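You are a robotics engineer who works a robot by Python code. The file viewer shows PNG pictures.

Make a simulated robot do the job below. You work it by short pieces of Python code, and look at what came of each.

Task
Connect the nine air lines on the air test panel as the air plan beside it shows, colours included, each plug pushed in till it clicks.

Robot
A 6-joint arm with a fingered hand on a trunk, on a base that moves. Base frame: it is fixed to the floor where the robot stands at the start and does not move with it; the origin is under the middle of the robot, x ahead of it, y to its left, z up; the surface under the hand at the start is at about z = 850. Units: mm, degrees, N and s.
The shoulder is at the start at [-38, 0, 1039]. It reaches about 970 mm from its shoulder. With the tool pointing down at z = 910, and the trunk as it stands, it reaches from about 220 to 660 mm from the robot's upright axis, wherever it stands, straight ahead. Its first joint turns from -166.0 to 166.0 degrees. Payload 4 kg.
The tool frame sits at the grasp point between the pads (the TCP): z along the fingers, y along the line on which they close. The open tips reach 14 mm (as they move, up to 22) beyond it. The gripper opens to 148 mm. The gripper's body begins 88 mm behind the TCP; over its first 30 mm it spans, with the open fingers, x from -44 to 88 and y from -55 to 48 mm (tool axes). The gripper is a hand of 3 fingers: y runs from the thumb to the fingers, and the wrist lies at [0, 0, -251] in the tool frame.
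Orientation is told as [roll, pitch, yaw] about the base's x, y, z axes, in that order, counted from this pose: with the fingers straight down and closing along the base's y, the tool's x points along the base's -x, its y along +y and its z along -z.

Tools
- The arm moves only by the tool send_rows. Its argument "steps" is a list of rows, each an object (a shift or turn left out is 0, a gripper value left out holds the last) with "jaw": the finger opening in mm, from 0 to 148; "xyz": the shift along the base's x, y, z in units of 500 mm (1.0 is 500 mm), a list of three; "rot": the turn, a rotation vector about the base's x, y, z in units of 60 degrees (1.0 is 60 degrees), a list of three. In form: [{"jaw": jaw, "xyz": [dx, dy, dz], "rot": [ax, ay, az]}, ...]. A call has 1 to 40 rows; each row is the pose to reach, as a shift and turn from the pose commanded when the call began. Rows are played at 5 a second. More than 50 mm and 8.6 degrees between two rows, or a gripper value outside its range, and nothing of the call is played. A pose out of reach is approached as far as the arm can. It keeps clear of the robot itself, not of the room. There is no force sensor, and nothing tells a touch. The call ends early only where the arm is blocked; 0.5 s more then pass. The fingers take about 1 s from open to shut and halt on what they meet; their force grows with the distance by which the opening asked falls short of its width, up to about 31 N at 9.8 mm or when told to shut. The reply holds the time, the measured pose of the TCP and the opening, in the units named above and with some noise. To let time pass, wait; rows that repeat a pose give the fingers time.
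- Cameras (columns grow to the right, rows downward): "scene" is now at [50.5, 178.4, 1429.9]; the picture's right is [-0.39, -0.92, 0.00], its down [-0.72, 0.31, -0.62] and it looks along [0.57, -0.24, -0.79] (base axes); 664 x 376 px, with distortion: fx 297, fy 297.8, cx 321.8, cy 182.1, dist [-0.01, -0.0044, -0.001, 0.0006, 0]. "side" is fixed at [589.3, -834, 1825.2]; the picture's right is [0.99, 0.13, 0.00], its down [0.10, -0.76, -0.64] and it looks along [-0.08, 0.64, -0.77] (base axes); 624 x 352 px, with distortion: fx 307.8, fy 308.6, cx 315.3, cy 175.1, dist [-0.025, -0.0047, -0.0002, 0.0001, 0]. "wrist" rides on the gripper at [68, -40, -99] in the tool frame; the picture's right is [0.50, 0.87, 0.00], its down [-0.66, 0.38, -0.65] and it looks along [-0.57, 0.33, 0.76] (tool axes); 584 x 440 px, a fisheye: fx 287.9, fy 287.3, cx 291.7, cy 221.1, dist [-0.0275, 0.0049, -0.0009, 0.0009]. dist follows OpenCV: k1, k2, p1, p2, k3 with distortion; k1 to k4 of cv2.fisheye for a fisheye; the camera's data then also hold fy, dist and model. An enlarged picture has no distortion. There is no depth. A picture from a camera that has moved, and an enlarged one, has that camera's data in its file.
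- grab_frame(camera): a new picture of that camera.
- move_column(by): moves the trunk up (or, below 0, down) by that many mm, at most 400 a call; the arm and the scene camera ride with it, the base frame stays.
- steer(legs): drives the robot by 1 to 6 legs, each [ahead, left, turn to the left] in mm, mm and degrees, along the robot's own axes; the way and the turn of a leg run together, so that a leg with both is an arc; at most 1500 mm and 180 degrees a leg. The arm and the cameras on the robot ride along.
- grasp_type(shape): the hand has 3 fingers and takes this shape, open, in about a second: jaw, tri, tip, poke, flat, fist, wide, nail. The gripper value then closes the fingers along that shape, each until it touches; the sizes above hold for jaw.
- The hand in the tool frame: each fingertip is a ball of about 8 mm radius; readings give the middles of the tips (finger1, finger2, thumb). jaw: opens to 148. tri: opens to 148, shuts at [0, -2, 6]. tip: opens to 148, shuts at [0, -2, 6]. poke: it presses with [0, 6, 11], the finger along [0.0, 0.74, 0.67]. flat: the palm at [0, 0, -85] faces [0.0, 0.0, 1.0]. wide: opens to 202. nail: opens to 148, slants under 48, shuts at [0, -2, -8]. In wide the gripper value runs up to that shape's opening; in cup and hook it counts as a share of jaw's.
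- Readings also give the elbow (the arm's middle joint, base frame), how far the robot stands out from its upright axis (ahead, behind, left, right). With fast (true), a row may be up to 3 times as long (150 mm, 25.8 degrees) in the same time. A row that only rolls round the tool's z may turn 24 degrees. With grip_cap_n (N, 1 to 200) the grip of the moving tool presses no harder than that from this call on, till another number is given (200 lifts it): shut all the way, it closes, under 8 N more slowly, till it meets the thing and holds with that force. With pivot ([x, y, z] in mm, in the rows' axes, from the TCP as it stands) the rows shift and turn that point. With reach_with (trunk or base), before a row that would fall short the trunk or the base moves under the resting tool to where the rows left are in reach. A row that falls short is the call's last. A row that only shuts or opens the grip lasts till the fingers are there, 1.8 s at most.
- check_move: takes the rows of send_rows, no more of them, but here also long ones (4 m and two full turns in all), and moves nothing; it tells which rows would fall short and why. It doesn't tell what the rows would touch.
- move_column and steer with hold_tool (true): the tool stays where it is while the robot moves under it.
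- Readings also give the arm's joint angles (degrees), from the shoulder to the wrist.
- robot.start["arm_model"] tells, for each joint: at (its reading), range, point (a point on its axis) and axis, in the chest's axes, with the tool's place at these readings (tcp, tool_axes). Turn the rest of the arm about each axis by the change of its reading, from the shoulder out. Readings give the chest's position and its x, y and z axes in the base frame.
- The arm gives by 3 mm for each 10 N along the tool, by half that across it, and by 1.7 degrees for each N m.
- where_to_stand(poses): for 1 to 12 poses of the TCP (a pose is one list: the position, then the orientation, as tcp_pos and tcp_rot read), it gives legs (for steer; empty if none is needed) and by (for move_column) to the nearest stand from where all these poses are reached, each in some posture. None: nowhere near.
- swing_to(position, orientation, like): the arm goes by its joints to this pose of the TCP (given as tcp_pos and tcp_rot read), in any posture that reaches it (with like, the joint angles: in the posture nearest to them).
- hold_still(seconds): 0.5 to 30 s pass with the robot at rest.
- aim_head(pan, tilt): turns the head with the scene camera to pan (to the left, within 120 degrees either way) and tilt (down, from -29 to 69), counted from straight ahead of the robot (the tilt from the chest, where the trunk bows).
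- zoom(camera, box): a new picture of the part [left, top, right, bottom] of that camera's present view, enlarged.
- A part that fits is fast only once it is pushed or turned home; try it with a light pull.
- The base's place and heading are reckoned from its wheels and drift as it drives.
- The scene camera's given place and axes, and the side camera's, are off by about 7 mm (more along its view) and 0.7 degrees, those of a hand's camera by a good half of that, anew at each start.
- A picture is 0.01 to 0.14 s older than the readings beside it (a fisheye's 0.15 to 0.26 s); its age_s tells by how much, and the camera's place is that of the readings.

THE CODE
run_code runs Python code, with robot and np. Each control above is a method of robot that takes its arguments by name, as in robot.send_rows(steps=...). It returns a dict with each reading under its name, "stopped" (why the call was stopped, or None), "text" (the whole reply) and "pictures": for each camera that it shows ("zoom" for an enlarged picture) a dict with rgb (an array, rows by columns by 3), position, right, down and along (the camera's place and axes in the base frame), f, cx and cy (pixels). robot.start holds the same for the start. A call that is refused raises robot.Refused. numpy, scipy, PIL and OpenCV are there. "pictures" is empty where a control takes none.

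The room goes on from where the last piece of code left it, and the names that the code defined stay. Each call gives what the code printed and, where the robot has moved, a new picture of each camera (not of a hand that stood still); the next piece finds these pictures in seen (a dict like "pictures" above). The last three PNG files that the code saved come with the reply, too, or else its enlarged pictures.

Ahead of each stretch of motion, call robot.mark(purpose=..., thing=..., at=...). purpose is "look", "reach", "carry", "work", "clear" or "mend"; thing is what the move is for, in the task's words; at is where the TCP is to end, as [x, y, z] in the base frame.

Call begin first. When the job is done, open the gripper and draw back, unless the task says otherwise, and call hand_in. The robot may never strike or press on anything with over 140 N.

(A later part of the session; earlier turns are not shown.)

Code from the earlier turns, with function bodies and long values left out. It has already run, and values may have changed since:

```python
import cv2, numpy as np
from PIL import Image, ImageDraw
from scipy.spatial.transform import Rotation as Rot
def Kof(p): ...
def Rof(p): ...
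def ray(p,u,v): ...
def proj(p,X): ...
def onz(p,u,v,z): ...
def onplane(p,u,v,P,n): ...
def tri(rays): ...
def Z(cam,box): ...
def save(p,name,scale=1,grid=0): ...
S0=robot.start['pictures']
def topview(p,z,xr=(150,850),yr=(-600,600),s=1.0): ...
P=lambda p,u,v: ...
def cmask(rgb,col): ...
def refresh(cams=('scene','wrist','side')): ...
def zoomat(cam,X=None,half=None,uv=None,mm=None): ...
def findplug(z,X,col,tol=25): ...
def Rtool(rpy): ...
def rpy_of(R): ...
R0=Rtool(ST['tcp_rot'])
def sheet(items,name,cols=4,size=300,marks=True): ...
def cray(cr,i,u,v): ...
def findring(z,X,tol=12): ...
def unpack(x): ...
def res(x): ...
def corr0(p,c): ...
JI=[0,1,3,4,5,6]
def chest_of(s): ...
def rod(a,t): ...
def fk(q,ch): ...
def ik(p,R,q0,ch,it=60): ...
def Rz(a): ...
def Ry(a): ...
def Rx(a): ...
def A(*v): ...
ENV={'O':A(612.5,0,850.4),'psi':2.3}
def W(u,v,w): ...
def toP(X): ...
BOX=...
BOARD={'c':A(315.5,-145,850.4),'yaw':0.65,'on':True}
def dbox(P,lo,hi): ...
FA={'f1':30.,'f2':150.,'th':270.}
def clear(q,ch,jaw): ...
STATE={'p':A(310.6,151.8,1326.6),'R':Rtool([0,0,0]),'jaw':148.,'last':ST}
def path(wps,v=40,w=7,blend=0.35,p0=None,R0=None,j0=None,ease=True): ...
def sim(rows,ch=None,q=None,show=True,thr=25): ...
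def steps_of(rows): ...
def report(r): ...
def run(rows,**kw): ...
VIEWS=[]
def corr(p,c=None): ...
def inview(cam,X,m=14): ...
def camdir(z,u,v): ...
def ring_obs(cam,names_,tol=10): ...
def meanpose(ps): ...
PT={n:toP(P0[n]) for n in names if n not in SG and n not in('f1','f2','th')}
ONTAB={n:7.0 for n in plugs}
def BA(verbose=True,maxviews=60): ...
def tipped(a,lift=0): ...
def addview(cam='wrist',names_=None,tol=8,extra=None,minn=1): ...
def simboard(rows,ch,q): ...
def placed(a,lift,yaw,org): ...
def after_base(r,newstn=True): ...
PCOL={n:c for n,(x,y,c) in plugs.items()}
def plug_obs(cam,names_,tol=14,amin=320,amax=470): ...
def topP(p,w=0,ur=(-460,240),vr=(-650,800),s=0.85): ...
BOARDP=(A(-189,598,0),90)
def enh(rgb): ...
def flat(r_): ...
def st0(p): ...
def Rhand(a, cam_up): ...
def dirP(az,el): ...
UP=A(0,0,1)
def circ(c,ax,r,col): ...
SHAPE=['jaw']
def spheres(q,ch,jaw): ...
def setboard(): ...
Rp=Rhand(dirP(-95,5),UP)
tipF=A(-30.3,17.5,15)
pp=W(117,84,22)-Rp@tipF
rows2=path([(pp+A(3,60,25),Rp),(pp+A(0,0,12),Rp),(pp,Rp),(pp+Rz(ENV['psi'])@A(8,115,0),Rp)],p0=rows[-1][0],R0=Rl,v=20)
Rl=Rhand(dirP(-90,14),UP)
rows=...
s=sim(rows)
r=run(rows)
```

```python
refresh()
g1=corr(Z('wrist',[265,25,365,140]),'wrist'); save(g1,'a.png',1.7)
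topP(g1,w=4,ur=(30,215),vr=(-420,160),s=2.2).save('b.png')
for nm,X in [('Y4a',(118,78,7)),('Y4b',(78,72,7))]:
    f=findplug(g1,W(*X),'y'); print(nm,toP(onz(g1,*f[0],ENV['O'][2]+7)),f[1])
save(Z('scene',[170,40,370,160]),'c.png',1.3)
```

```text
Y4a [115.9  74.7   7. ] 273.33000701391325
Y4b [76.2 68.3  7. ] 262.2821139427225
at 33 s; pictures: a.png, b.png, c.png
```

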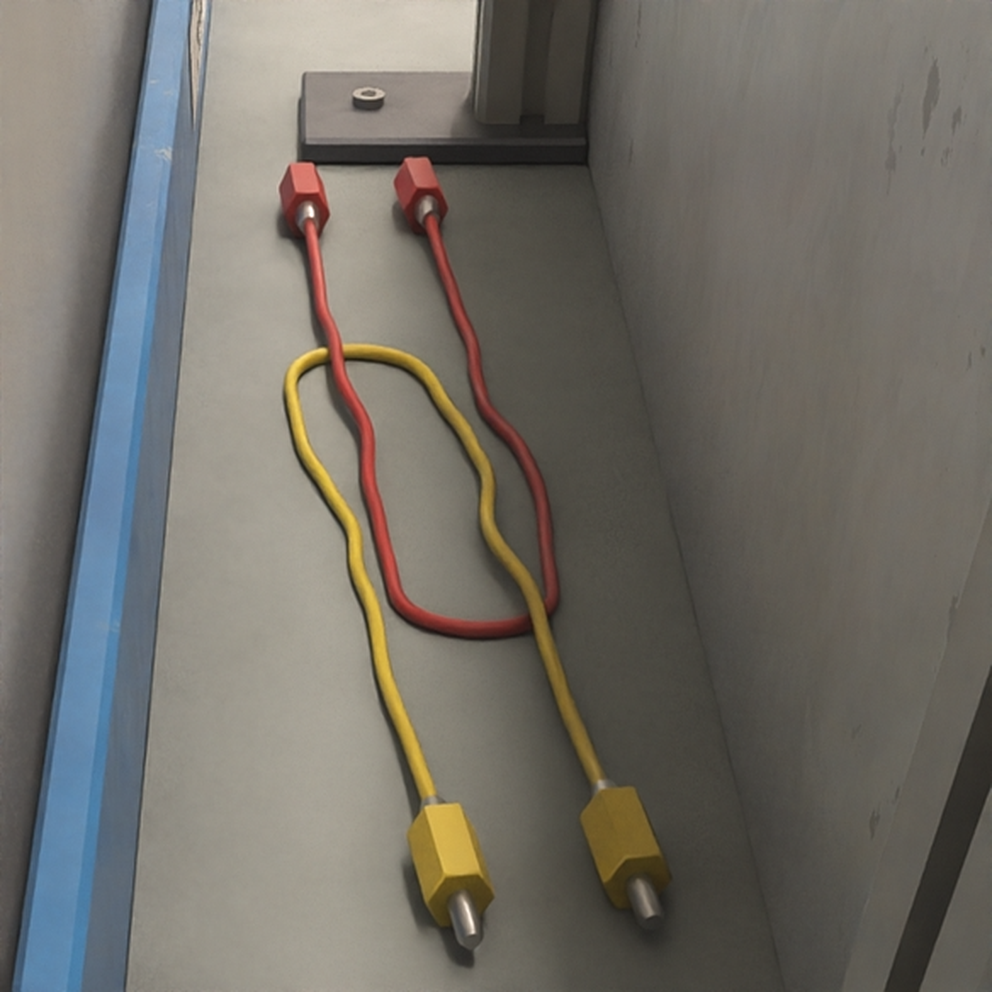

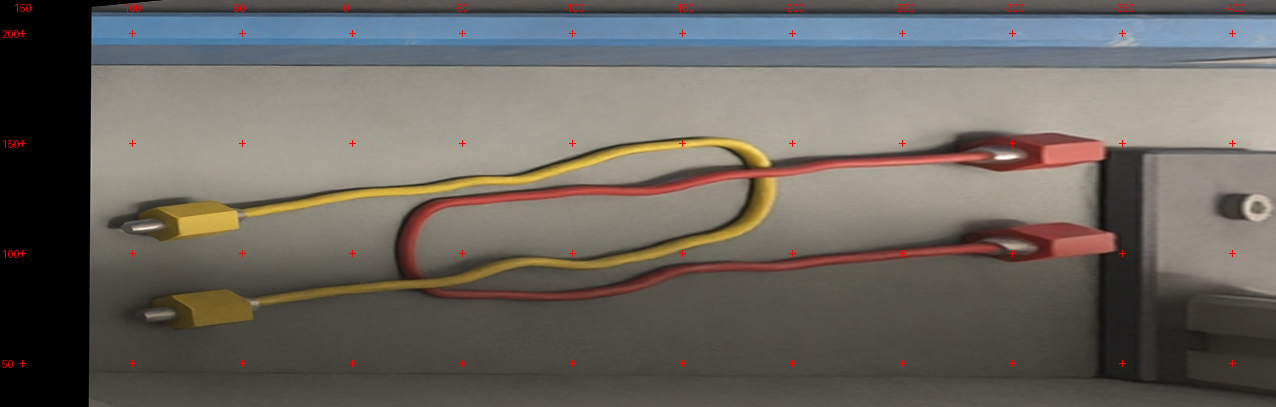

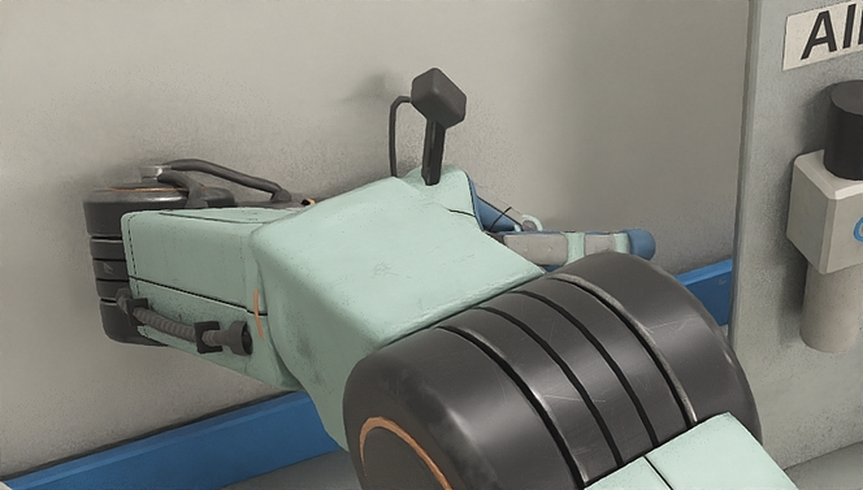

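```python
PT['Y4a']=A(116,75,7);PT['Y4b']=A(76,68,7);ONTAB['Y4a']=ONTAB['Y4b']=7.;PCOL['Y4a']=PCOL['Y4b']='y'
ex=plug_obs('wrist',['Y4a','Y4b','Y2a','Y2b','Y1a','Y1b','B2a','B2b'],amin=0); print(list(ex))
addview('wrist',names_=['AIR'],extra=ex)
zs=zoomat('side',W(*PT['Y4a']),half=30); f=findplug(st0(corr(zs)),W(*PT['Y4a']),'y'); VIEWS[2]['obs']['Y4a']=camdir(zs,*f[0])
BA(); setboard(); print(PT['Y4a'],PT['Y4b'])
def tipsW(r=None):
    r=r or STATE['last']; return [np.array(r['tcp_pos'])+Rtool(r['tcp_rot'])@np.array(t) for t in r['fingertips']]
def drawtips(z,name,scale=1.5,pts=(),rad=8):
    im=Image.fromarray(z['rgb']).resize((int(z['rgb'].shape[1]*scale),int(z['rgb'].shape[0]*scale)),Image.LANCZOS); d=ImageDraw.Draw(im)
    for X in tipsW():
        u,v=(proj(z,X)[0]+0.5)*scale; rr=rad*z['f']/((X-z['position'])@z['along'])*scale; d.ellipse([u-rr,v-rr,u+rr,v+rr],outline='red')
    for X in pts:
        u,v=(proj(z,X)[0]+0.5)*scale; d.line([(u-5,v),(u+5,v)],fill='lime'); d.line([(u,v-5),(u,v+5)],fill='lime')
    im.save(name)
drawtips(corr(Z('wrist',[240,160,400,320]),'wrist'),'a.png')
drawtips(st0(corr(Z('side',[360,40,420,110]),'side')),'b.png')
g2=corr(Z('wrist',[200,100,420,330]),'wrist'); topP(g2,w=0,ur=(30,230),vr=(100,420),s=2.5).save('c.png')
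```

```text
['Y4a', 'Y4b', 'Y2a', 'Y2b', 'Y1a', 'Y1b']
wrist rings ['Y4a', 'Y4b', 'Y2a', 'Y2b', 'Y1a', 'Y1b']
cost 37.1 n 145 worst [('TL', 2, 2.5), ('Y4a', 2, 1.8), ('Y3a', 7, 1.4)] wrist [-2.32 -4.72 -8.13 -0.05  0.05  0.05] sta [610.78   0.62   2.39] oz 852.4 rows 73.2 213.1 last e [-0.09  0.06 -0.06  0.05  0.06 -0.15]
[116.9  75.2   7.2] [77.3 68.   7. ]
at 33 s; pictures: a.png, b.png, c.png
```

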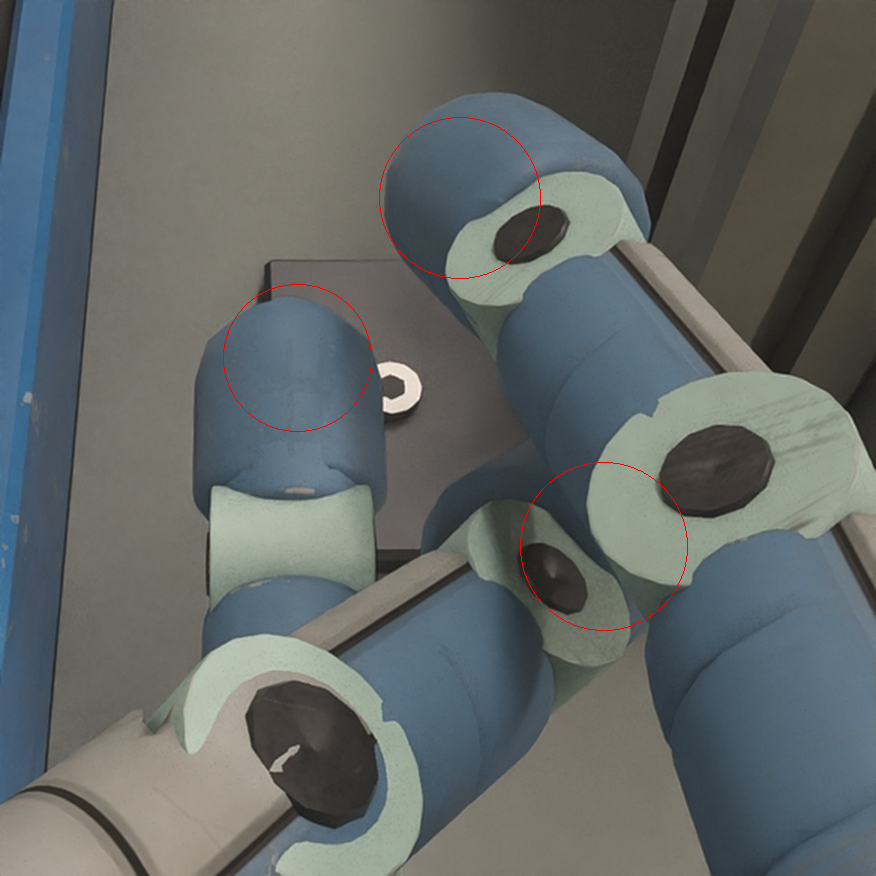

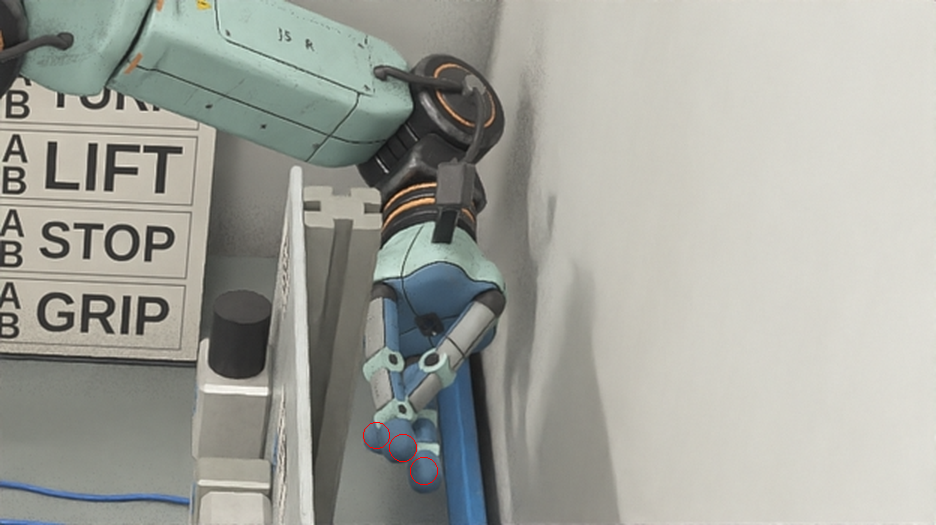

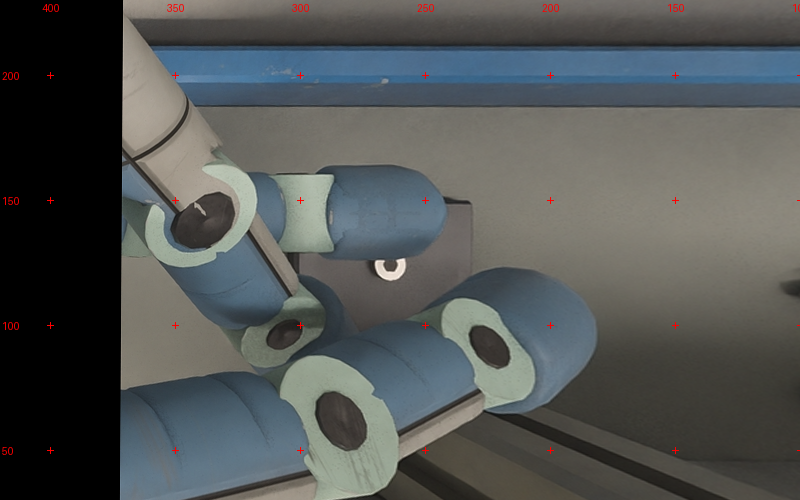

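```python
BOX.update(rail=([187,-1500,0],[200,757,47]),footL=([48,230,0],[150,301,8]),footR=([48,-412,0],[150,-340,8]),postL=([48,264,0],[86,302,327]))
FLATT=[A(11.5,12,14.4),A(-14.4,8.6,13.7),A(-0.7,34,-12.2)]
def spheres(q,ch,jaw):
    t,R,pts,axs=fk(q,ch); S=[]
    def cap(a,b,r,n,nm):
        for s in np.linspace(0,1,n): S.append((a+(b-a)*s,r,nm))
    cap(pts[1],pts[2],60,6,'upper'); cap(pts[2],pts[4]-axs[3]*230,48,3,'fore')
    for s in(-9,9): cap(pts[4]-axs[3]*230+s*axs[4],pts[4]-axs[3]*40+s*axs[4],33,12,'fore')
    for s in(-20,0,20): S.append((pts[4]+s*axs[4],35,'drum'))
    S.append((t-R[:,2]*205,39,'hand')); S.append((t-R[:,2]*180,34,'hand')); S.append((t-R[:,2]*160,34,'hand'))
    for a in range(0,360,30):
        for z_ in(-97,-122): S.append((t+R@A(36*np.cos(np.radians(a)),36*np.sin(np.radians(a)),z_),12,'hand'))
    S.append((t+R@A(73,-42,-108),19,'cam'))
    r=8+jaw/2; rk=min(43+0.55*r,72); rm=r+9
    for i,(n,a) in enumerate(FA.items()):
        e=A(np.cos(np.radians(a)),np.sin(np.radians(a)),0)
        if SHAPE[0]=='flat':
            b0=e*35+A(0,0,-85); cap(t+R@b0,t+R@(0.15*b0+0.85*FLATT[i]),11,6,'finger'); S.append((t+R@FLATT[i],9,'tip')); continue
        cap(t+R@(e*35+A(0,0,-85)),t+R@(e*rk+A(0,0,-37)),10,4,'finger'); cap(t+R@(e*rk+A(0,0,-37)),t+R@(e*rm+A(0,0,-9)),9.5,3,'finger')
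        S.append((t+R@(e*r+A(0,0,6)),8,'tip'))
    return np.array([s[0] for s in S]),np.array([s[1] for s in S]),[s[2] for s in S]
def Fpose(u,v,w,az,el,roll=0):
    a=dirP(az,el); R=Rot.from_rotvec(a*np.radians(roll)).as_matrix()@Rhand(a,UP)
    return (W(u,v,w)-R@FLATT[1],R)
for az in(-93,-95,-97,-99):
    for el in (9,11):
        print(az,el,end=' '); sim([Fpose(116.5,84,22,az,el)+(148,)],thr=16)
```

```text
-93 9 1 rows; ik err 0.0 max dq 21 limit margin 34 min|q5| 81 q [   4.    59.4   61.3  -84.7   81.2 -109.5] [(3, 'hand-postL', 0), (7, 'hand-footL', 0), (8, 'finger-table', 0), (8, 'hand-table', 0), (10, 'fore-plate', 0), (11, 'fore-postL', 0), (13, 'tip-table', 0)]
-93 11 1 rows; ik err 0.0 max dq 21 limit margin 35 min|q5| 80 q [   4.2   58.4   61.8  -83.2   79.8 -110.3] [(3, 'hand-postL', 0), (8, 'fore-plate', 0), (9, 'fore-postL', 0), (11, 'finger-table', 0), (11, 'hand-footL', 0), (12, 'hand-table', 0), (13, 'tip-table', 0)]
-95 9 1 rows; ik err 0.0 max dq 21 limit margin 32 min|q5| 83 q [   4.    60.9   57.8  -83.2   82.9 -111.3] [(7, 'hand-footL', 0), (8, 'finger-table', 0), (8, 'hand-table', 0), (10, 'fore-plate', 0), (10, 'hand-postL', 0), (12, 'fore-postL', 0), (13, 'tip-table', 0), (14, 'hand-rail', 0)]
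-95 11 1 rows; ik err 0.0 max dq 21 limit margin 33 min|q5| 82 q [   4.2   59.9   58.3  -81.6   81.6 -112. ] [(9, 'fore-plate', 0), (10, 'fore-postL', 0), (10, 'hand-postL', 0), (11, 'finger-table', 0), (11, 'hand-footL', 0), (12, 'hand-table', 0), (13, 'tip-table', 0), (16, 'hand-rail', 0)]
-97 9 1 rows; ik err 0.0 max dq 21 limit margin 30 min|q5| 85 q [   4.    62.6   54.   -81.7   84.8 -113.2] [(7, 'hand-footL', 0), (8, 'finger-table', 0), (8, 'hand-table', 0), (10, 'fore-plate', 0), (11, 'hand-rail', 0), (12, 'fore-postL', 0), (13, 'tip-table', 0), (16, 'drum-rail', 0)]
-97 11 1 rows; ik err 0.0 max dq 21 limit margin 32 min|q5| 83 q [   4.2   61.6   54.6  -80.2   83.5 -113.8] [(8, 'fore-plate', 0), (9, 'fore-postL', 0), (11, 'finger-table', 0), (11, 'hand-footL', 0), (11, 'hand-rail', 0), (12, 'hand-table', 0), (13, 'tip-table', 0)]
-99 9 1 rows; ik err 0.0 max dq 21 limit margin 28 min|q5| 87 q [   4.    64.5   49.8  -80.4   86.7 -115.3] [(6, 'hand-rail', 0), (7, 'hand-footL', 0), (8, 'finger-table', 0), (8, 'hand-table', 0), (9, 'drum-rail', 0), (10, 'drum-wall', 0), (10, 'fore-plate', 0), (11, 'fore-postL', 0)]
-99 11 1 rows; ik err 0.0 max dq 21 limit margin 30 min|q5| 85 q [   4.2   63.4   50.5  -78.8   85.5 -115.8] [(7, 'hand-rail', 0), (8, 'fore-plate', 0), (9, 'fore-postL', 0), (11, 'drum-wall', 0), (11, 'finger-table', 0), (12, 'hand-footL', 0), (12, 'hand-table', 0), (13, 'drum-rail', 0)]
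at 33 s; pictures: none, as the robot has not moved
```

```python
rows=path([Fpose(147,230,90,-90,12),Fpose(146,125,66,-90,10),Fpose(128,101,52,-94,10),Fpose(119,90,40,-95.5,10)],v=18,w=2,blend=0.3)
s=sim(rows,thr=14)
if s['low'][0][0]>=7:
    robot.mark(purpose='reach',thing='yellow air line behind the panel',at=Fpose(116.5,84,22,-95.5,10)[0].tolist())
    r=run(rows); print(r['fingertips'],[toP(t) for t in tipsW()])
    refresh(); drawtips(corr(Z('wrist',[230,150,390,310]),'wrist'),'a.png',pts=[W(*PT['Y4a']),W(*PT['Y4b'])]); save(Z('scene',[270,60,400,170]),'b.png',1.3); save(Z('side',[350,70,420,180]),'c.png',1.5)
```

```text
16 rows; ik err 0.0 max dq 2 limit margin 18 min|q5| 82 q [   3.6   59.1   57.4  -81.6   83.4 -113.5] [(12, 'hand-postL', 11)]
t 36.3 stopped None tcp [725.9, 105.2, 911.5] [-70.3, 58.7, 13.7] err [-0.8 -0.9  0.2] [ 0.1  0.2 -0.2] open 141.7
[[11.5, 12.0, 14.4], [-14.4, 8.6, 13.7], [-0.7, 34.0, -12.2]] [array([101.9,  86.5,  60.5]), array([118. ,  89.2,  40.2]), array([ 91.9, 117.6,  44. ])]
at 36 s; pictures: scene, wrist, side, a.png, b.png, c.png
```

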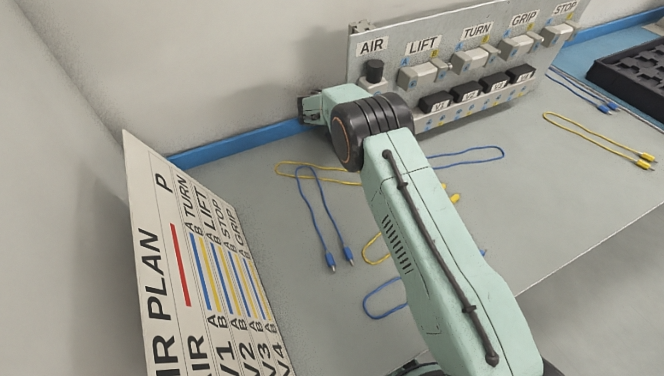

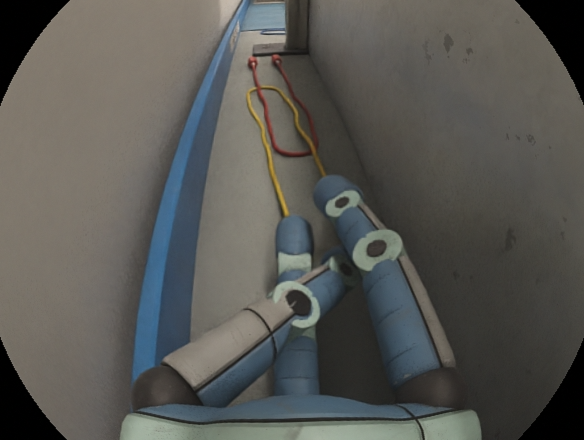

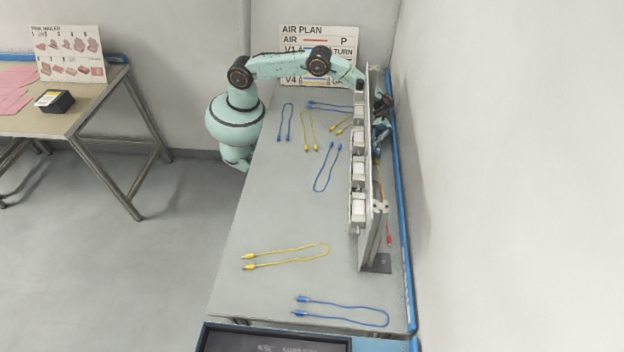

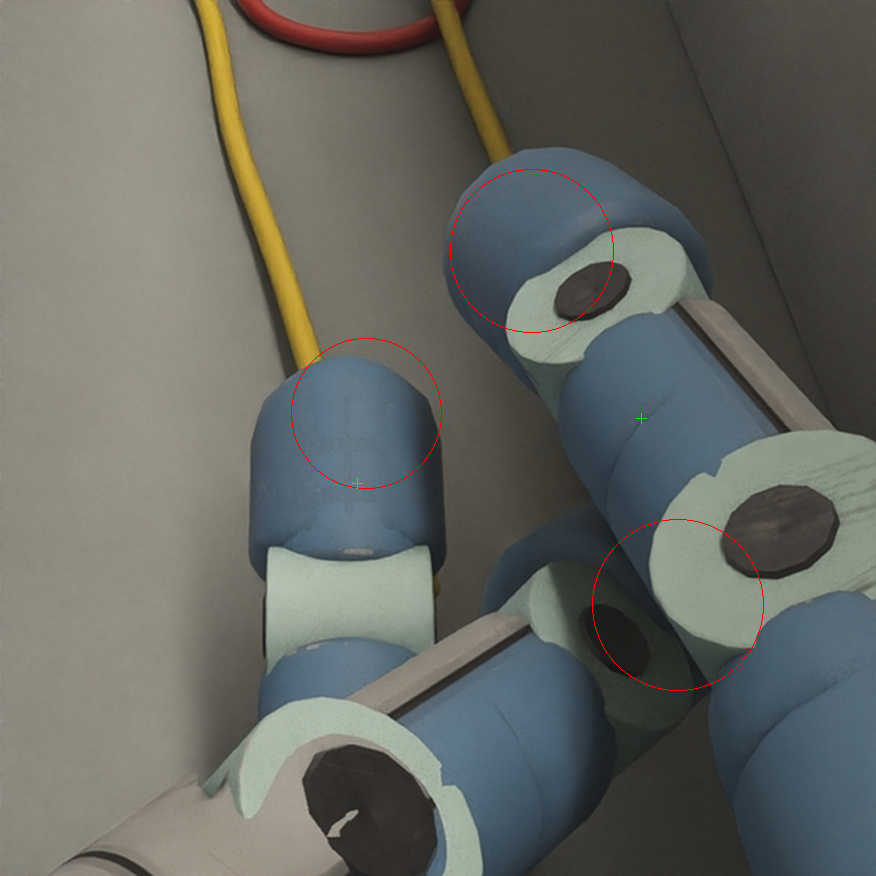

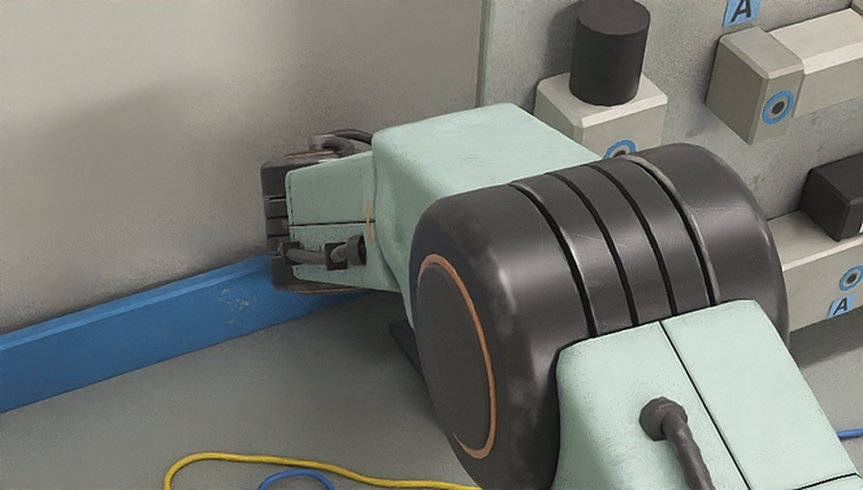

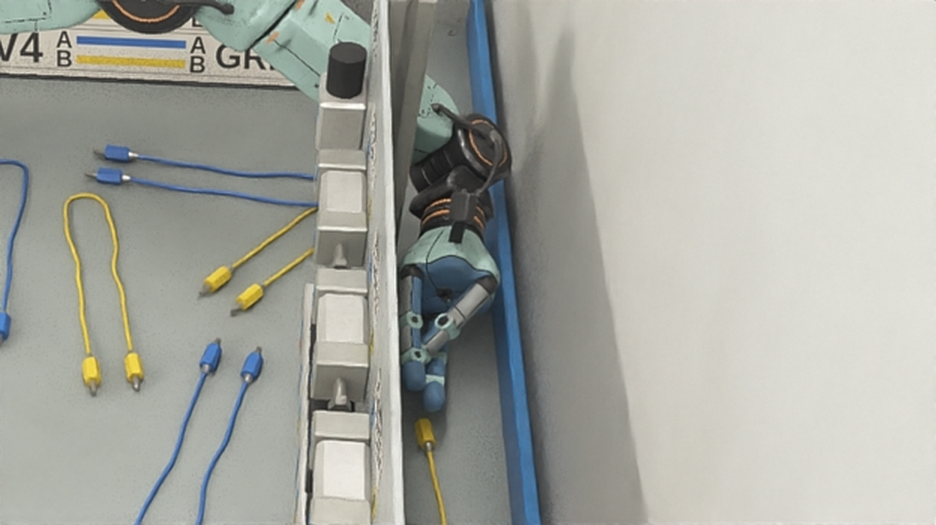

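```python
rows=path([Fpose(115.5,82,29,-95.5,10),Fpose(115,81,20.5,-95.5,10)],v=6); sim(rows,thr=14)
r=run(rows); print(r['fingertips'],[toP(t) for t in tipsW()])
s1=Z('side',[360,125,400,170])
robot.mark(purpose='work',thing='yellow air line behind the panel',at=Fpose(117,111,21,-96,14)[0].tolist())
rows=path([Fpose(117,111,21,-96,14)],v=8); sim(rows,thr=14)
r=run(rows); print(r['fingertips'],[toP(t) for t in tipsW()])
refresh(); s2=Z('side',[360,125,400,170]); Image.fromarray(np.hstack([s1['rgb'][:,150:480],s2['rgb'][:,150:480]])).resize((1320,700),Image.LANCZOS).save('b.png')
drawtips(corr(Z('wrist',[230,150,390,310]),'wrist'),'a.png',scale=1.2)
```

```text
5 rows; ik err 0.0 max dq 1 limit margin 32 min|q5| 82 q [   4.3   60.8   57.5  -82.2   82.4 -111.8] [(7, 'fore-plate', 4), (8, 'fore-postL', 4), (9, 'finger-table', 4), (9, 'hand-footL', 4), (9, 'hand-table', 4), (11, 'hand-postL', 4), (12, 'tip-table', 4)]
t 37.8 stopped None tcp [723.3, 97.4, 891.8] [-70.3, 58.7, 13.8] err [ 0.2  0.5 -0. ] [ 0.1  0.2 -0.1] open 141.7
[[11.5, 12.0, 14.4], [-15.9, 7.6, 15.2], [-0.7, 34.0, -12.2]] [array([99. , 78.8, 40.8]), array([116.6,  80. ,  19.4]), array([ 88.9, 109.9,  24.3])]
5 rows; ik err 0.0 max dq 1 limit margin 33 min|q5| 82 q [   2.2   58.9   58.   -77.6   82.5 -113.1] [(8, 'hand-footL', 0), (9, 'fore-plate', 0), (10, 'finger-table', 0), (10, 'hand-table', 0), (11, 'fore-postL', 0), (11, 'hand-postL', 0), (12, 'tip-table', 0), (14, 'hand-rail', 4)]
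t 39.1 stopped None tcp [722.3, 124.8, 892.5] [-63.9, 57.1, 19.0] err [-1.6 -0.8 -0.5] [-0.2 -0.1  0.2] open 141.7
[[11.5, 12.0, 14.4], [-9.8, 4.9, 13.5], [-0.7, 34.0, -12.2]] [array([ 99. , 106.2,  40.4]), array([116.2, 108.9,  26.2]), array([ 89.3, 138.3,  25.8])]
at 39 s; pictures: scene, wrist, side, b.png, a.png
```

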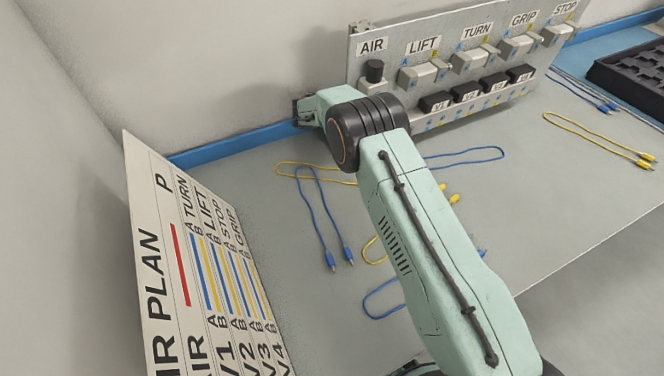

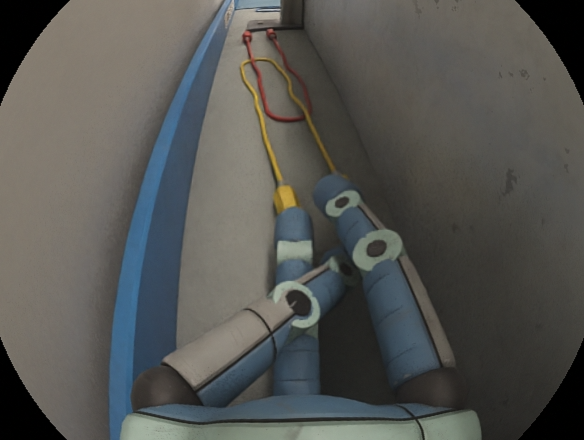

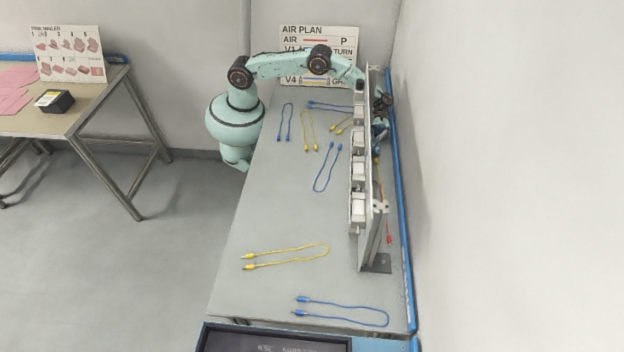

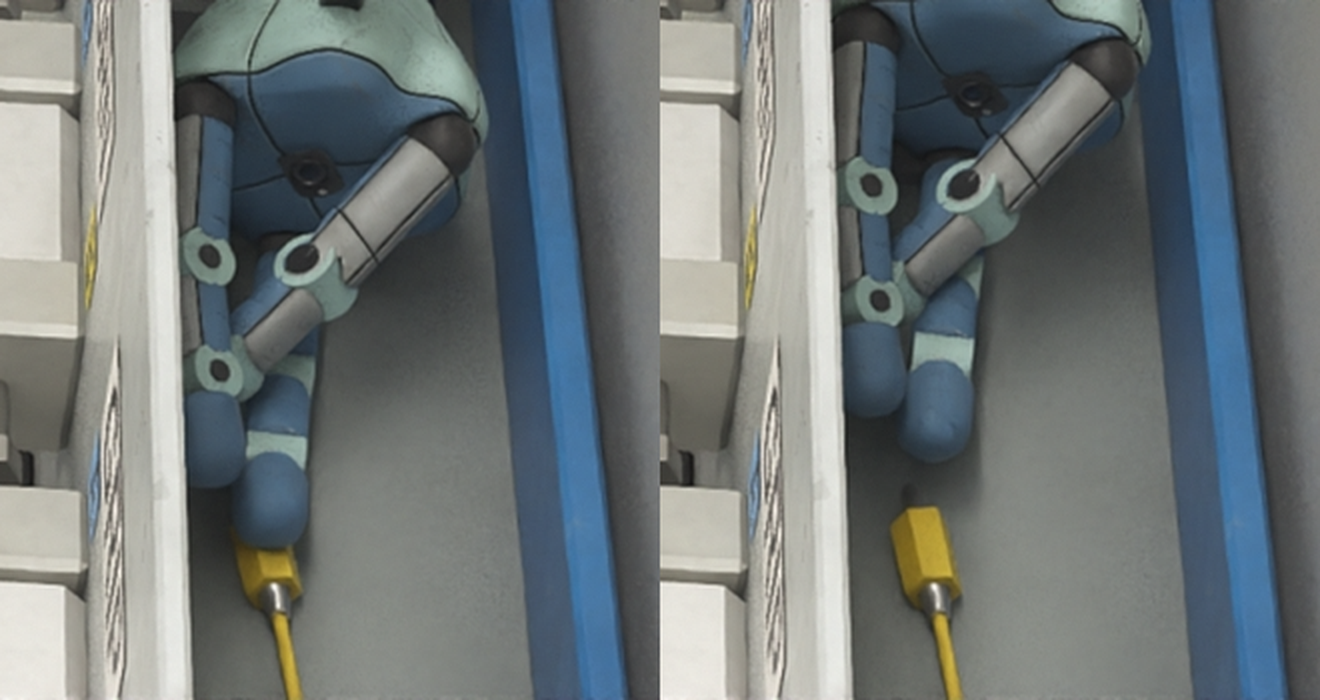

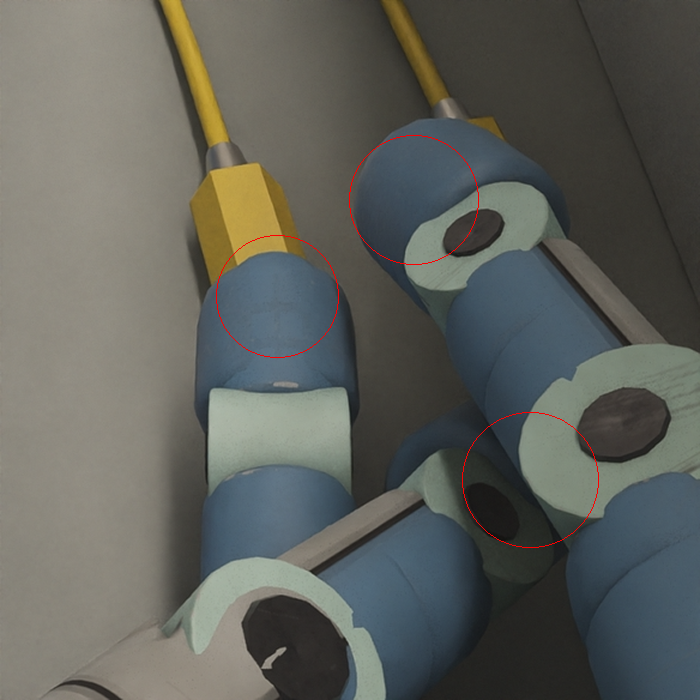

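```python
Rcam=np.array([[0.5,0.866,0],[-0.655,0.378,-0.654],[-0.5675,0.327,0.7556]]).T
Rcam=R0.T@Rof(S0['wrist']); U_,_,Vt=np.linalg.svd(Rcam); Rcam=U_@Vt; pcam=A(68,-40,-99)
def toolcam(p):
    q=dict(p); q['position']=pcam.copy(); q['right'],q['down'],q['along']=Rcam.T; return corr(q,'wrist')
tc=toolcam(S0['wrist']); print(tc['position'])
e1=A(0.866,0.5,0); n1=A(0.5,-0.866,0)
for op,k,m in[(148,(478,225),(464,158)),(49.5,(450,225),(397,178)),(44.8,(440,226),(383,183)),(3,(393,240),(340,202))]:
    K=onplane(tc,*k,n1*9.5,n1); M=onplane(tc,*m,n1*9,n1); print(op,'r',8+op/2,'knuckle r,z',round(K@e1,1),round(K[2],1),'mid',round(M@e1,1),round(M[2],1))
```

```text
[  74.6  -46.4 -102.1]
148 r 82.0 knuckle r,z 64.6 -49.5 mid 76.0 -17.8
49.5 r 32.75 knuckle r,z 56.8 -45.0 mid 48.4 -12.5
44.8 r 30.4 knuckle r,z 53.8 -43.7 mid 42.5 -11.9
3 r 9.5 knuckle r,z 38.4 -41.5 mid 23.8 -12.0
at 39 s; pictures: none, as the robot has not moved
```

```python
def fgeom(jaw):
    r=8+jaw/2; return r,np.interp(r,[8,18,31,58,82],[37,45.5,55,62,65]),np.interp(r,[8,31,58,82],[22.5,45,64,76]),np.interp(r,[8,31,82],[-41.5,-44,-49.5])
def spheres(q,ch,jaw):
    t,R,pts,axs=fk(q,ch); S=[]
    def cap(a,b,r,n,nm):
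        for s in np.linspace(0,1,n): S.append((a+(b-a)*s,r,nm))
    cap(pts[1],pts[2],60,6,'upper'); cap(pts[2],pts[4]-axs[3]*230,48,3,'fore')
    for s in(-9,9): cap(pts[4]-axs[3]*230+s*axs[4],pts[4]-axs[3]*40+s*axs[4],33,12,'fore')
    for s in(-20,0,20): S.append((pts[4]+s*axs[4],35,'drum'))
    S.append((t-R[:,2]*205,39,'hand')); S.append((t-R[:,2]*180,34,'hand')); S.append((t-R[:,2]*160,34,'hand'))
    for a in range(0,360,30):
        for z_ in(-97,-122): S.append((t+R@A(36*np.cos(np.radians(a)),36*np.sin(np.radians(a)),z_),12,'hand'))
    S.append((t+R@A(73,-42,-108),19,'cam'))
    r,rk,rm,zk=fgeom(jaw)
    for i,(n,a) in enumerate(FA.items()):
        e=A(np.cos(np.radians(a)),np.sin(np.radians(a)),0)
        if SHAPE[0]=='flat':
            b0=e*35+A(0,0,-85); cap(t+R@b0,t+R@(0.15*b0+0.85*FLATT[i]),11,6,'finger'); S.append((t+R@FLATT[i],9,'tip')); continue
        cap(t+R@(e*35+A(0,0,-85)),t+R@(e*rk+A(0,0,zk)),11,4,'finger'); cap(t+R@(e*rk+A(0,0,zk)),t+R@(e*rm+A(0,0,-12.5)),10,3,'finger')
        S.append((t+R@(e*(r+0.8)+A(0,0,5)),9,'tip'))
    return np.array([s[0] for s in S]),np.array([s[1] for s in S]),[s[2] for s in S]
def Rroll(az,el,roll):
    a=dirP(az,el); return Rot.from_rotvec(a*np.radians(roll)).as_matrix()@Rhand(a,UP)
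def Ppose(u,v,w,az,el,roll,jaw):   # finger2's tip at (u,v,w)
    R=Rroll(az,el,roll); r=8+jaw/2; return (W(u,v,w)-R@A(-0.866*r,0.5*r,6),R,jaw)
def pinchpt(top,r=17):
    a=np.radians(FA[top]); return A(-0.5*r*np.cos(a),-0.5*r*np.sin(a),6)
def Gpose(u,v,w,az,el,top,jaw,droll=0,r=17):  # middle between the two lower tips at (u,v,w)
    R=Rroll(az,el,{'f2':180,'th':60,'f1':-60}[top]+droll); return (W(u,v,w)-R@pinchpt(top,r),R,jaw)
for top in FA:
    R=Rroll(-90,30,{'f2':180,'th':60,'f1':-60}[top]); a=np.radians(FA[top]); print(top,R@A(np.cos(a),np.sin(a),0),'cam',R@A(.866,-.5,0))
SHAPE[0]='jaw'; ch=chest_of(STATE['last']); qn=np.array(STATE['last']['joint angles'])[JI]
def margin(pose,q,skip=(('tip','table'),('finger','table'))):
    q,e=ik(pose[0],pose[1],q,ch); c=clear(q,ch,pose[2]); k=min((k for k in c if k not in skip),key=c.get); return (round(c[k],1) if e<1 else -99),k,q
import itertools
res_=[(margin(Ppose(116,81,22,az,el,ro,jw),qn)[:2],az,el,ro,jw) for az in(-91,-93,-95) for el in(0,3,6) for ro in(-8,0,8) for jw in(105,120)]
for x in sorted(res_,key=lambda x:-x[0][0])[:5]: print('press',x)
for top in FA:
    q1=qn+A(0,0,0,0,0,{'f2':180,'th':60,'f1':-60}[top]); q1[5]=np.clip(q1[5],-170,170)
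    res_=[(margin(Gpose(u,v,10,az,el,top,28),q1)[:2],u,v,az,el) for u in(108,116,124,132) for v in(130,160,190,210) for az in(-92,-97,-102) for el in((46,50,54) if top=='f2' else (28,35,42))]
    for x in sorted(res_,key=lambda x:-x[0][0])[:4]: print(top,x)
SHAPE[0]='flat'
```

```text
f1 [ 0.  -0.5  0.9] cam [ 0.9 -0.2  0.4]
f2 [ 0.  -0.5  0.9] cam [-0.   0.5 -0.9]
th [ 0.  -0.5  0.9] cam [-0.9 -0.3  0.4]
press ((np.float64(7.1), ('fore', 'plate')), -95, 0, -8, 120)
press ((np.float64(7.0), ('fore', 'plate')), -95, 0, -8, 105)
press ((np.float64(6.9), ('fore', 'plate')), -93, 0, -8, 105)
press ((np.float64(6.9), ('fore', 'plate')), -93, 0, -8, 120)
press ((np.float64(4.4), ('fore', 'plate')), -93, 3, -8, 105)
f1 ((np.float64(-20.6), ('finger', 'postL')), 108, 210, -92, 28)
f1 ((np.float64(-22.9), ('hand', 'postL')), 108, 190, -92, 28)
f1 ((-99, ('hand', 'postL')), 108, 130, -92, 28)
f1 ((-99, ('hand', 'postL')), 108, 130, -92, 35)
f2 ((np.float64(1.9), ('finger', 'rail')), 124, 190, -102, 50)
f2 ((np.float64(1.6), ('finger', 'rail')), 124, 190, -102, 46)
f2 ((np.float64(0.6), ('finger', 'rail')), 132, 190, -92, 50)
f2 ((np.float64(0.5), ('finger', 'rail')), 132, 190, -92, 46)
th ((np.float64(0.3), ('drum', 'wall')), 124, 130, -102, 28)
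th ((np.float64(-1.0), ('cam', 'plate')), 124, 130, -102, 35)
th ((np.float64(-1.0), ('cam', 'plate')), 124, 160, -102, 35)
th ((np.float64(-3.3), ('finger', 'rail')), 132, 160, -97, 42)
at 39 s; pictures: none, as the robot has not moved
```

```python
from scipy.optimize import minimize
SHAPE[0]='jaw'
q1=qn+A(0,0,0,0,0,180)
def negm(x): return -margin(Gpose(x[0],min(x[1],208),10.5,x[2],x[3],'f2',26,np.clip(x[4],-8,8)),q1)[0]
best=None
for x0 in([124,195,-103,48,0],[120,205,-106,52,-5],[122,205,-104,50,5]):
    o=minimize(negm,x0,method='Nelder-Mead',options=dict(maxfev=150,initial_simplex=np.vstack([x0,x0+np.diag([4,8,-4,4,4.])])))
    print(o.x,o.fun)
SHAPE[0]='flat'
rows=path([Fpose(130,125,50,-94,13),Fpose(146,160,80,-90,12),Fpose(143,300,115,-90,10),Fpose(121,375,118,-90,6)],v=25,w=3); s=sim(rows,thr=14)
SHAPE[0]='jaw'; sim([(rows[-1][0],rows[-1][1],148)],q=s['q'],thr=20); SHAPE[0]='flat'
```

```text
[ 119.5  187.8 -105.8   50.1    4. ] -4.7
[ 122.3  200.9 -105.5   54.2   -4.8] -3.5
[ 116.9  161.7 -104.6   42.1   14. ] -6.7
14 rows; ik err 0.0 max dq 2 limit margin 10 min|q5| 83 q [ -21.7   56.    54.7  -78.   105.  -116.3] [(7, 'hand-postL', 1), (14, 'hand-rail', 0)]
1 rows; ik err 0.0 max dq 0 limit margin 10 min|q5| 105 q [ -21.7   56.    54.7  -78.   105.  -116.3] [(11, 'tip-wall', 0), (16, 'finger-wall', 0)]
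at 39 s; pictures: none, as the robot has not moved
```

```python
rows=path([Fpose(126,113,45,-95,13),Fpose(145,135,72,-91,12),Fpose(146,290,115,-90,10),Fpose(118,380,118,-90,6)],v=25,w=3); s=sim(rows,thr=14)
if s['low']==[] or s['low'][0][0]>=7:
    robot.mark(purpose='mend',thing='yellow air line behind the panel',at=rows[-1][0].tolist())
    r=run(rows)
    r=robot.grasp_type(shape='jaw'); SHAPE[0]='jaw'; STATE['last']=r; STATE['jaw']=148.; print(r['fingertips'],r['opening'],r['tcp_pos'])
```

```text
14 rows; ik err 0.0 max dq 2 limit margin 10 min|q5| 83 q [ -22.2   55.8   55.2  -77.8  105.4 -115.9] [(11, 'hand-postL', 1)]
t 42.3 stopped None tcp [710.6, 395.4, 990.1] [-77.4, 59.4, 13.0] err [-2.  -1.7  1.6] [ 0.4  0.  -0.3] open 141.7
[[69.2, 40.1, 6.5], [-68.9, 40.1, 6.9], [-0.1, -78.4, 7.7]] 147.9 [710.9, 395.1, 989.9]
at 43 s; pictures: scene, wrist, side
```

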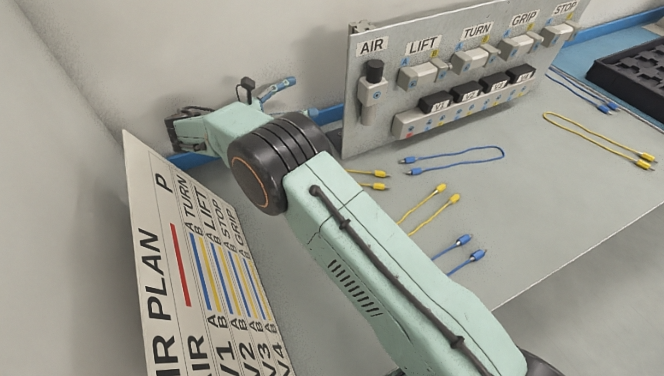

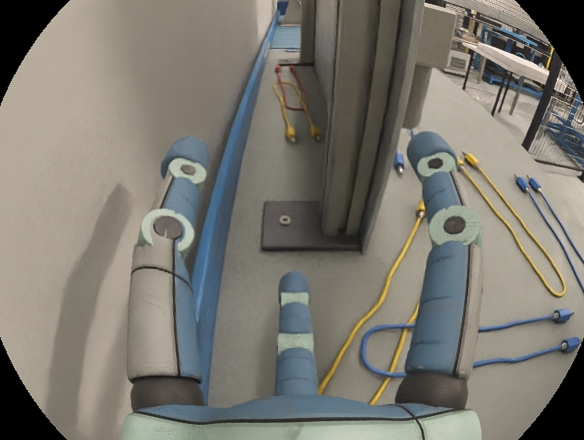

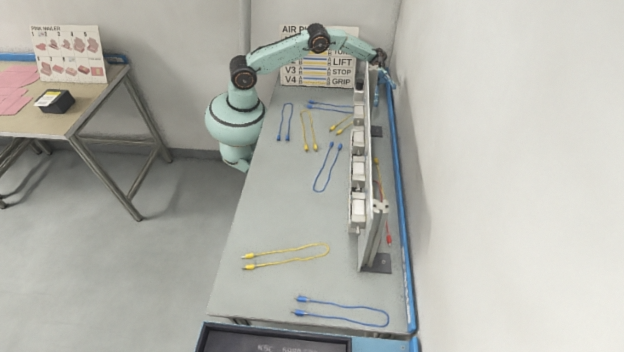

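```python
refresh()
g3=corr(Z('wrist',[250,170,390,270]),'wrist'); save(g3,'a.png',1.7)
ex=plug_obs('wrist',['Y4a','Y4b','Y1b','B2a','B2b'],amin=0); addview('wrist',names_=['AIR'],extra=ex); BA(); setboard(); print(PT['Y4a'])
g3=corr(Z('wrist',[250,170,390,270]),'wrist')
topP(g3,w=8,ur=(20,200),vr=(200,340),s=5).save('b.png')
```

```text
wrist rings ['Y4a', 'Y4b', 'Y1b']
cost 38.5 n 148 worst [('TL', 2, 2.5), ('Y4a', 2, 1.6), ('Y3a', 7, 1.4)] wrist [-2.2  -4.74 -8.14 -0.03  0.09  0.02] sta [611.47   0.54   2.44] oz 852.0 rows 73.3 213.3 last e [ 0.26 -0.18 -0.37  0.08  0.13  0.  ]
[116.6  75.3   7.1]
at 43 s; pictures: a.png, b.png
```

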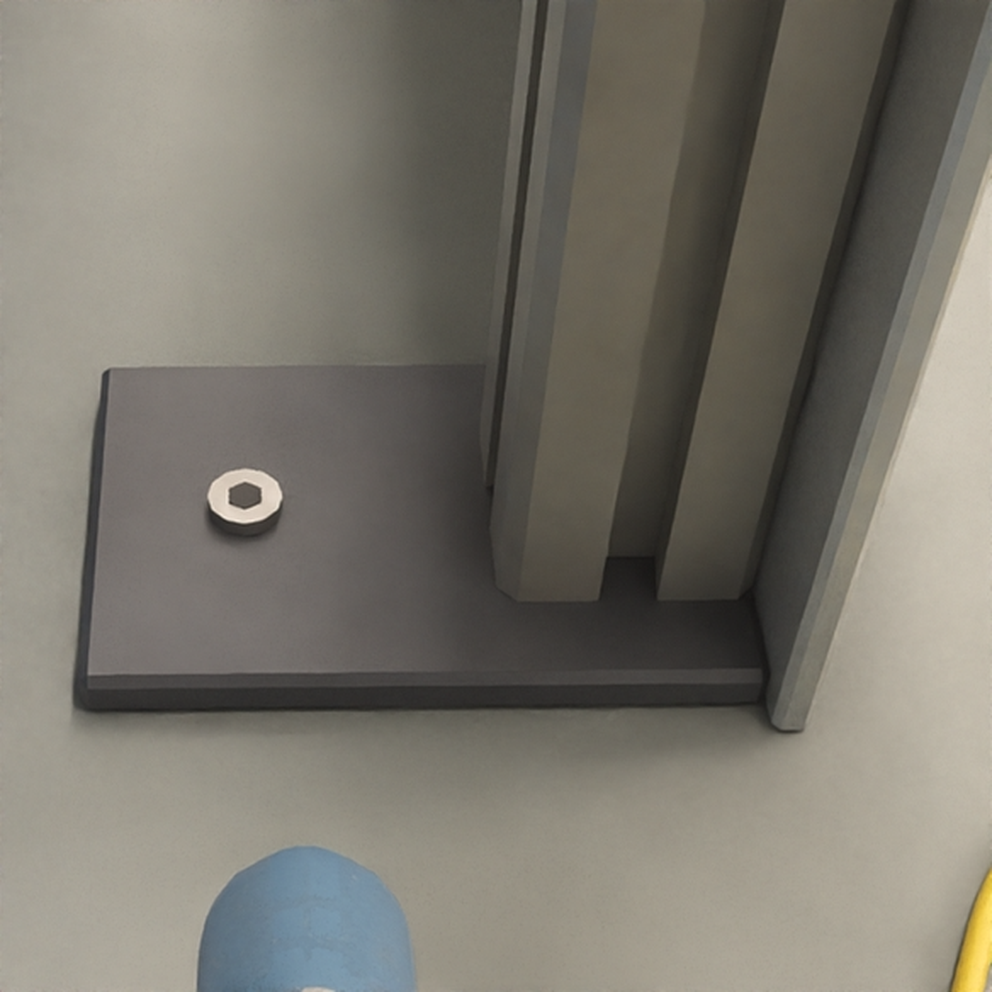

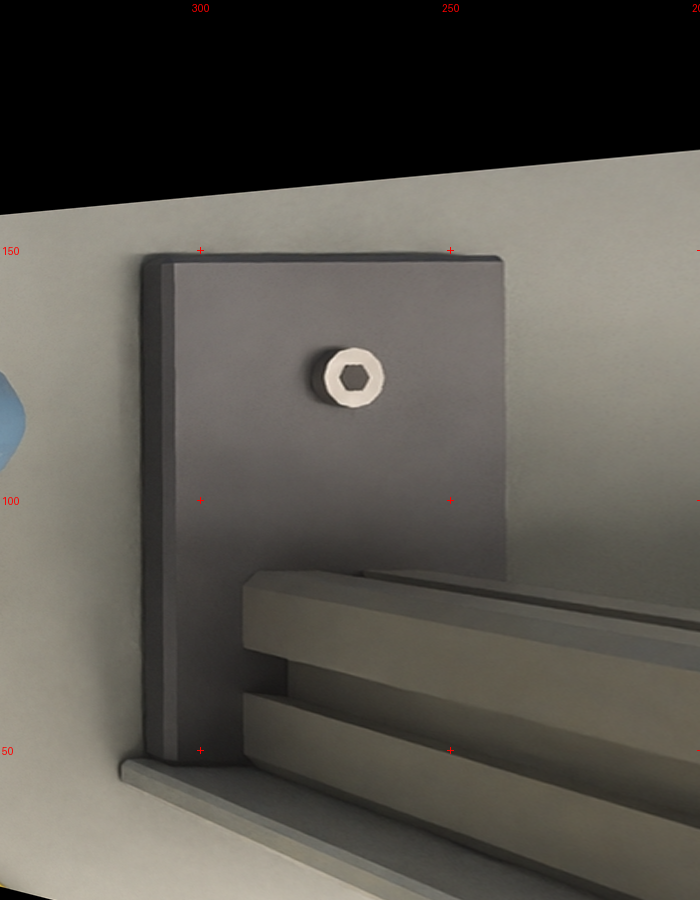

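```python
BOX.update(postL=([47,253,0],[86,292,327]),footL=([47,237,0],[149,307,8]),plate=([42.5,-417,0],[47.5,309,327]),postR=([47,-400,0],[86,-361,327]),footR=([47,-415,0],[149,-345,8]))
def Apose(u,v,w,az,el,roll,jaw): return (W(u,v,w),Rroll(az,el,roll),jaw)
wps=[Apose(140,355,128,-90,6,0,20),Apose(148,320,122,-90,5,0,8),Apose(148,130,112,-90,3,0,8),Apose(128,103,110,-94,1,-8,60),Ppose(116,86,40,-94,1,-8,112)]
rows=path([wps[0]],v=15)+path(wps[1:],v=22,w=3,p0=wps[0][0],R0=wps[0][1],j0=20,blend=0.25); s=sim(rows,thr=14)
sim([Ppose(115.5,80,19,-94,1,-8,112)],q=s['q'],thr=14)
```

```text
23 rows; ik err 0.0 max dq 2 limit margin 10 min|q5| 86 q [   4.1   58.5   57.8  -90.    87.1 -121.2] [(9, 'fore-plate', 22), (12, 'hand-postL', 18)]
1 rows; ik err 0.0 max dq 2 limit margin 28 min|q5| 87 q [   4.6   60.9   56.5  -90.3   86.6 -120. ] [(4, 'fore-plate', 0), (6, 'finger-table', 0), (9, 'tip-table', 0)]
at 43 s; pictures: none, as the robot has not moved
```

```python
wps=[Apose(140,355,128,-90,6,0,20),Apose(148,320,122,-90,5,0,8),Apose(148,128,114,-90,3,0,8),Apose(130,103,114,-94,1,-7,60),Ppose(116,87,40,-94,1,-7,122)]
rows=path([wps[0]],v=15)+path(wps[1:],v=22,w=3,p0=wps[0][0],R0=wps[0][1],j0=20,blend=0.25); s=sim(rows,thr=14)
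robot.mark(purpose='reach',thing='yellow air line behind the panel',at=Ppose(115.5,82,19,-94,1,-7,122)[0].tolist())
r=run(rows); print(r['fingertips'],[toP(t) for t in tipsW()])
refresh(); drawtips(corr(Z('wrist',[230,190,390,350]),'wrist'),'a.png',pts=[W(*PT['Y4a']),W(*PT['Y4b'])],scale=1.2); save(Z('side',[350,90,420,170]),'c.png',1.5)
```

```text
23 rows; ik err 0.0 max dq 2 limit margin 10 min|q5| 86 q [   4.    57.9   58.3  -90.    87.1 -120.4] [(10, 'fore-plate', 22), (12, 'tip-plate', 22), (13, 'finger-plate', 22), (13, 'hand-postL', 17), (14, 'finger-wall', 22)]
t 48.3 stopped None tcp [732.5, 96.0, 960.3] [-87.4, 66.7, 1.0] err [ 0.3 -1.  -0.3] [ 0.  -0.3  0.2] open 112.5
[[59.1, 33.2, 6.7], [-58.1, 32.5, 5.3], [0.4, -67.6, 5.3]] [array([ 70.8,  86.4, 149.3]), array([117.8,  86.6,  42. ]), array([186.4,  80.3, 135.3])]
at 48 s; pictures: scene, wrist, side, a.png, c.png
```

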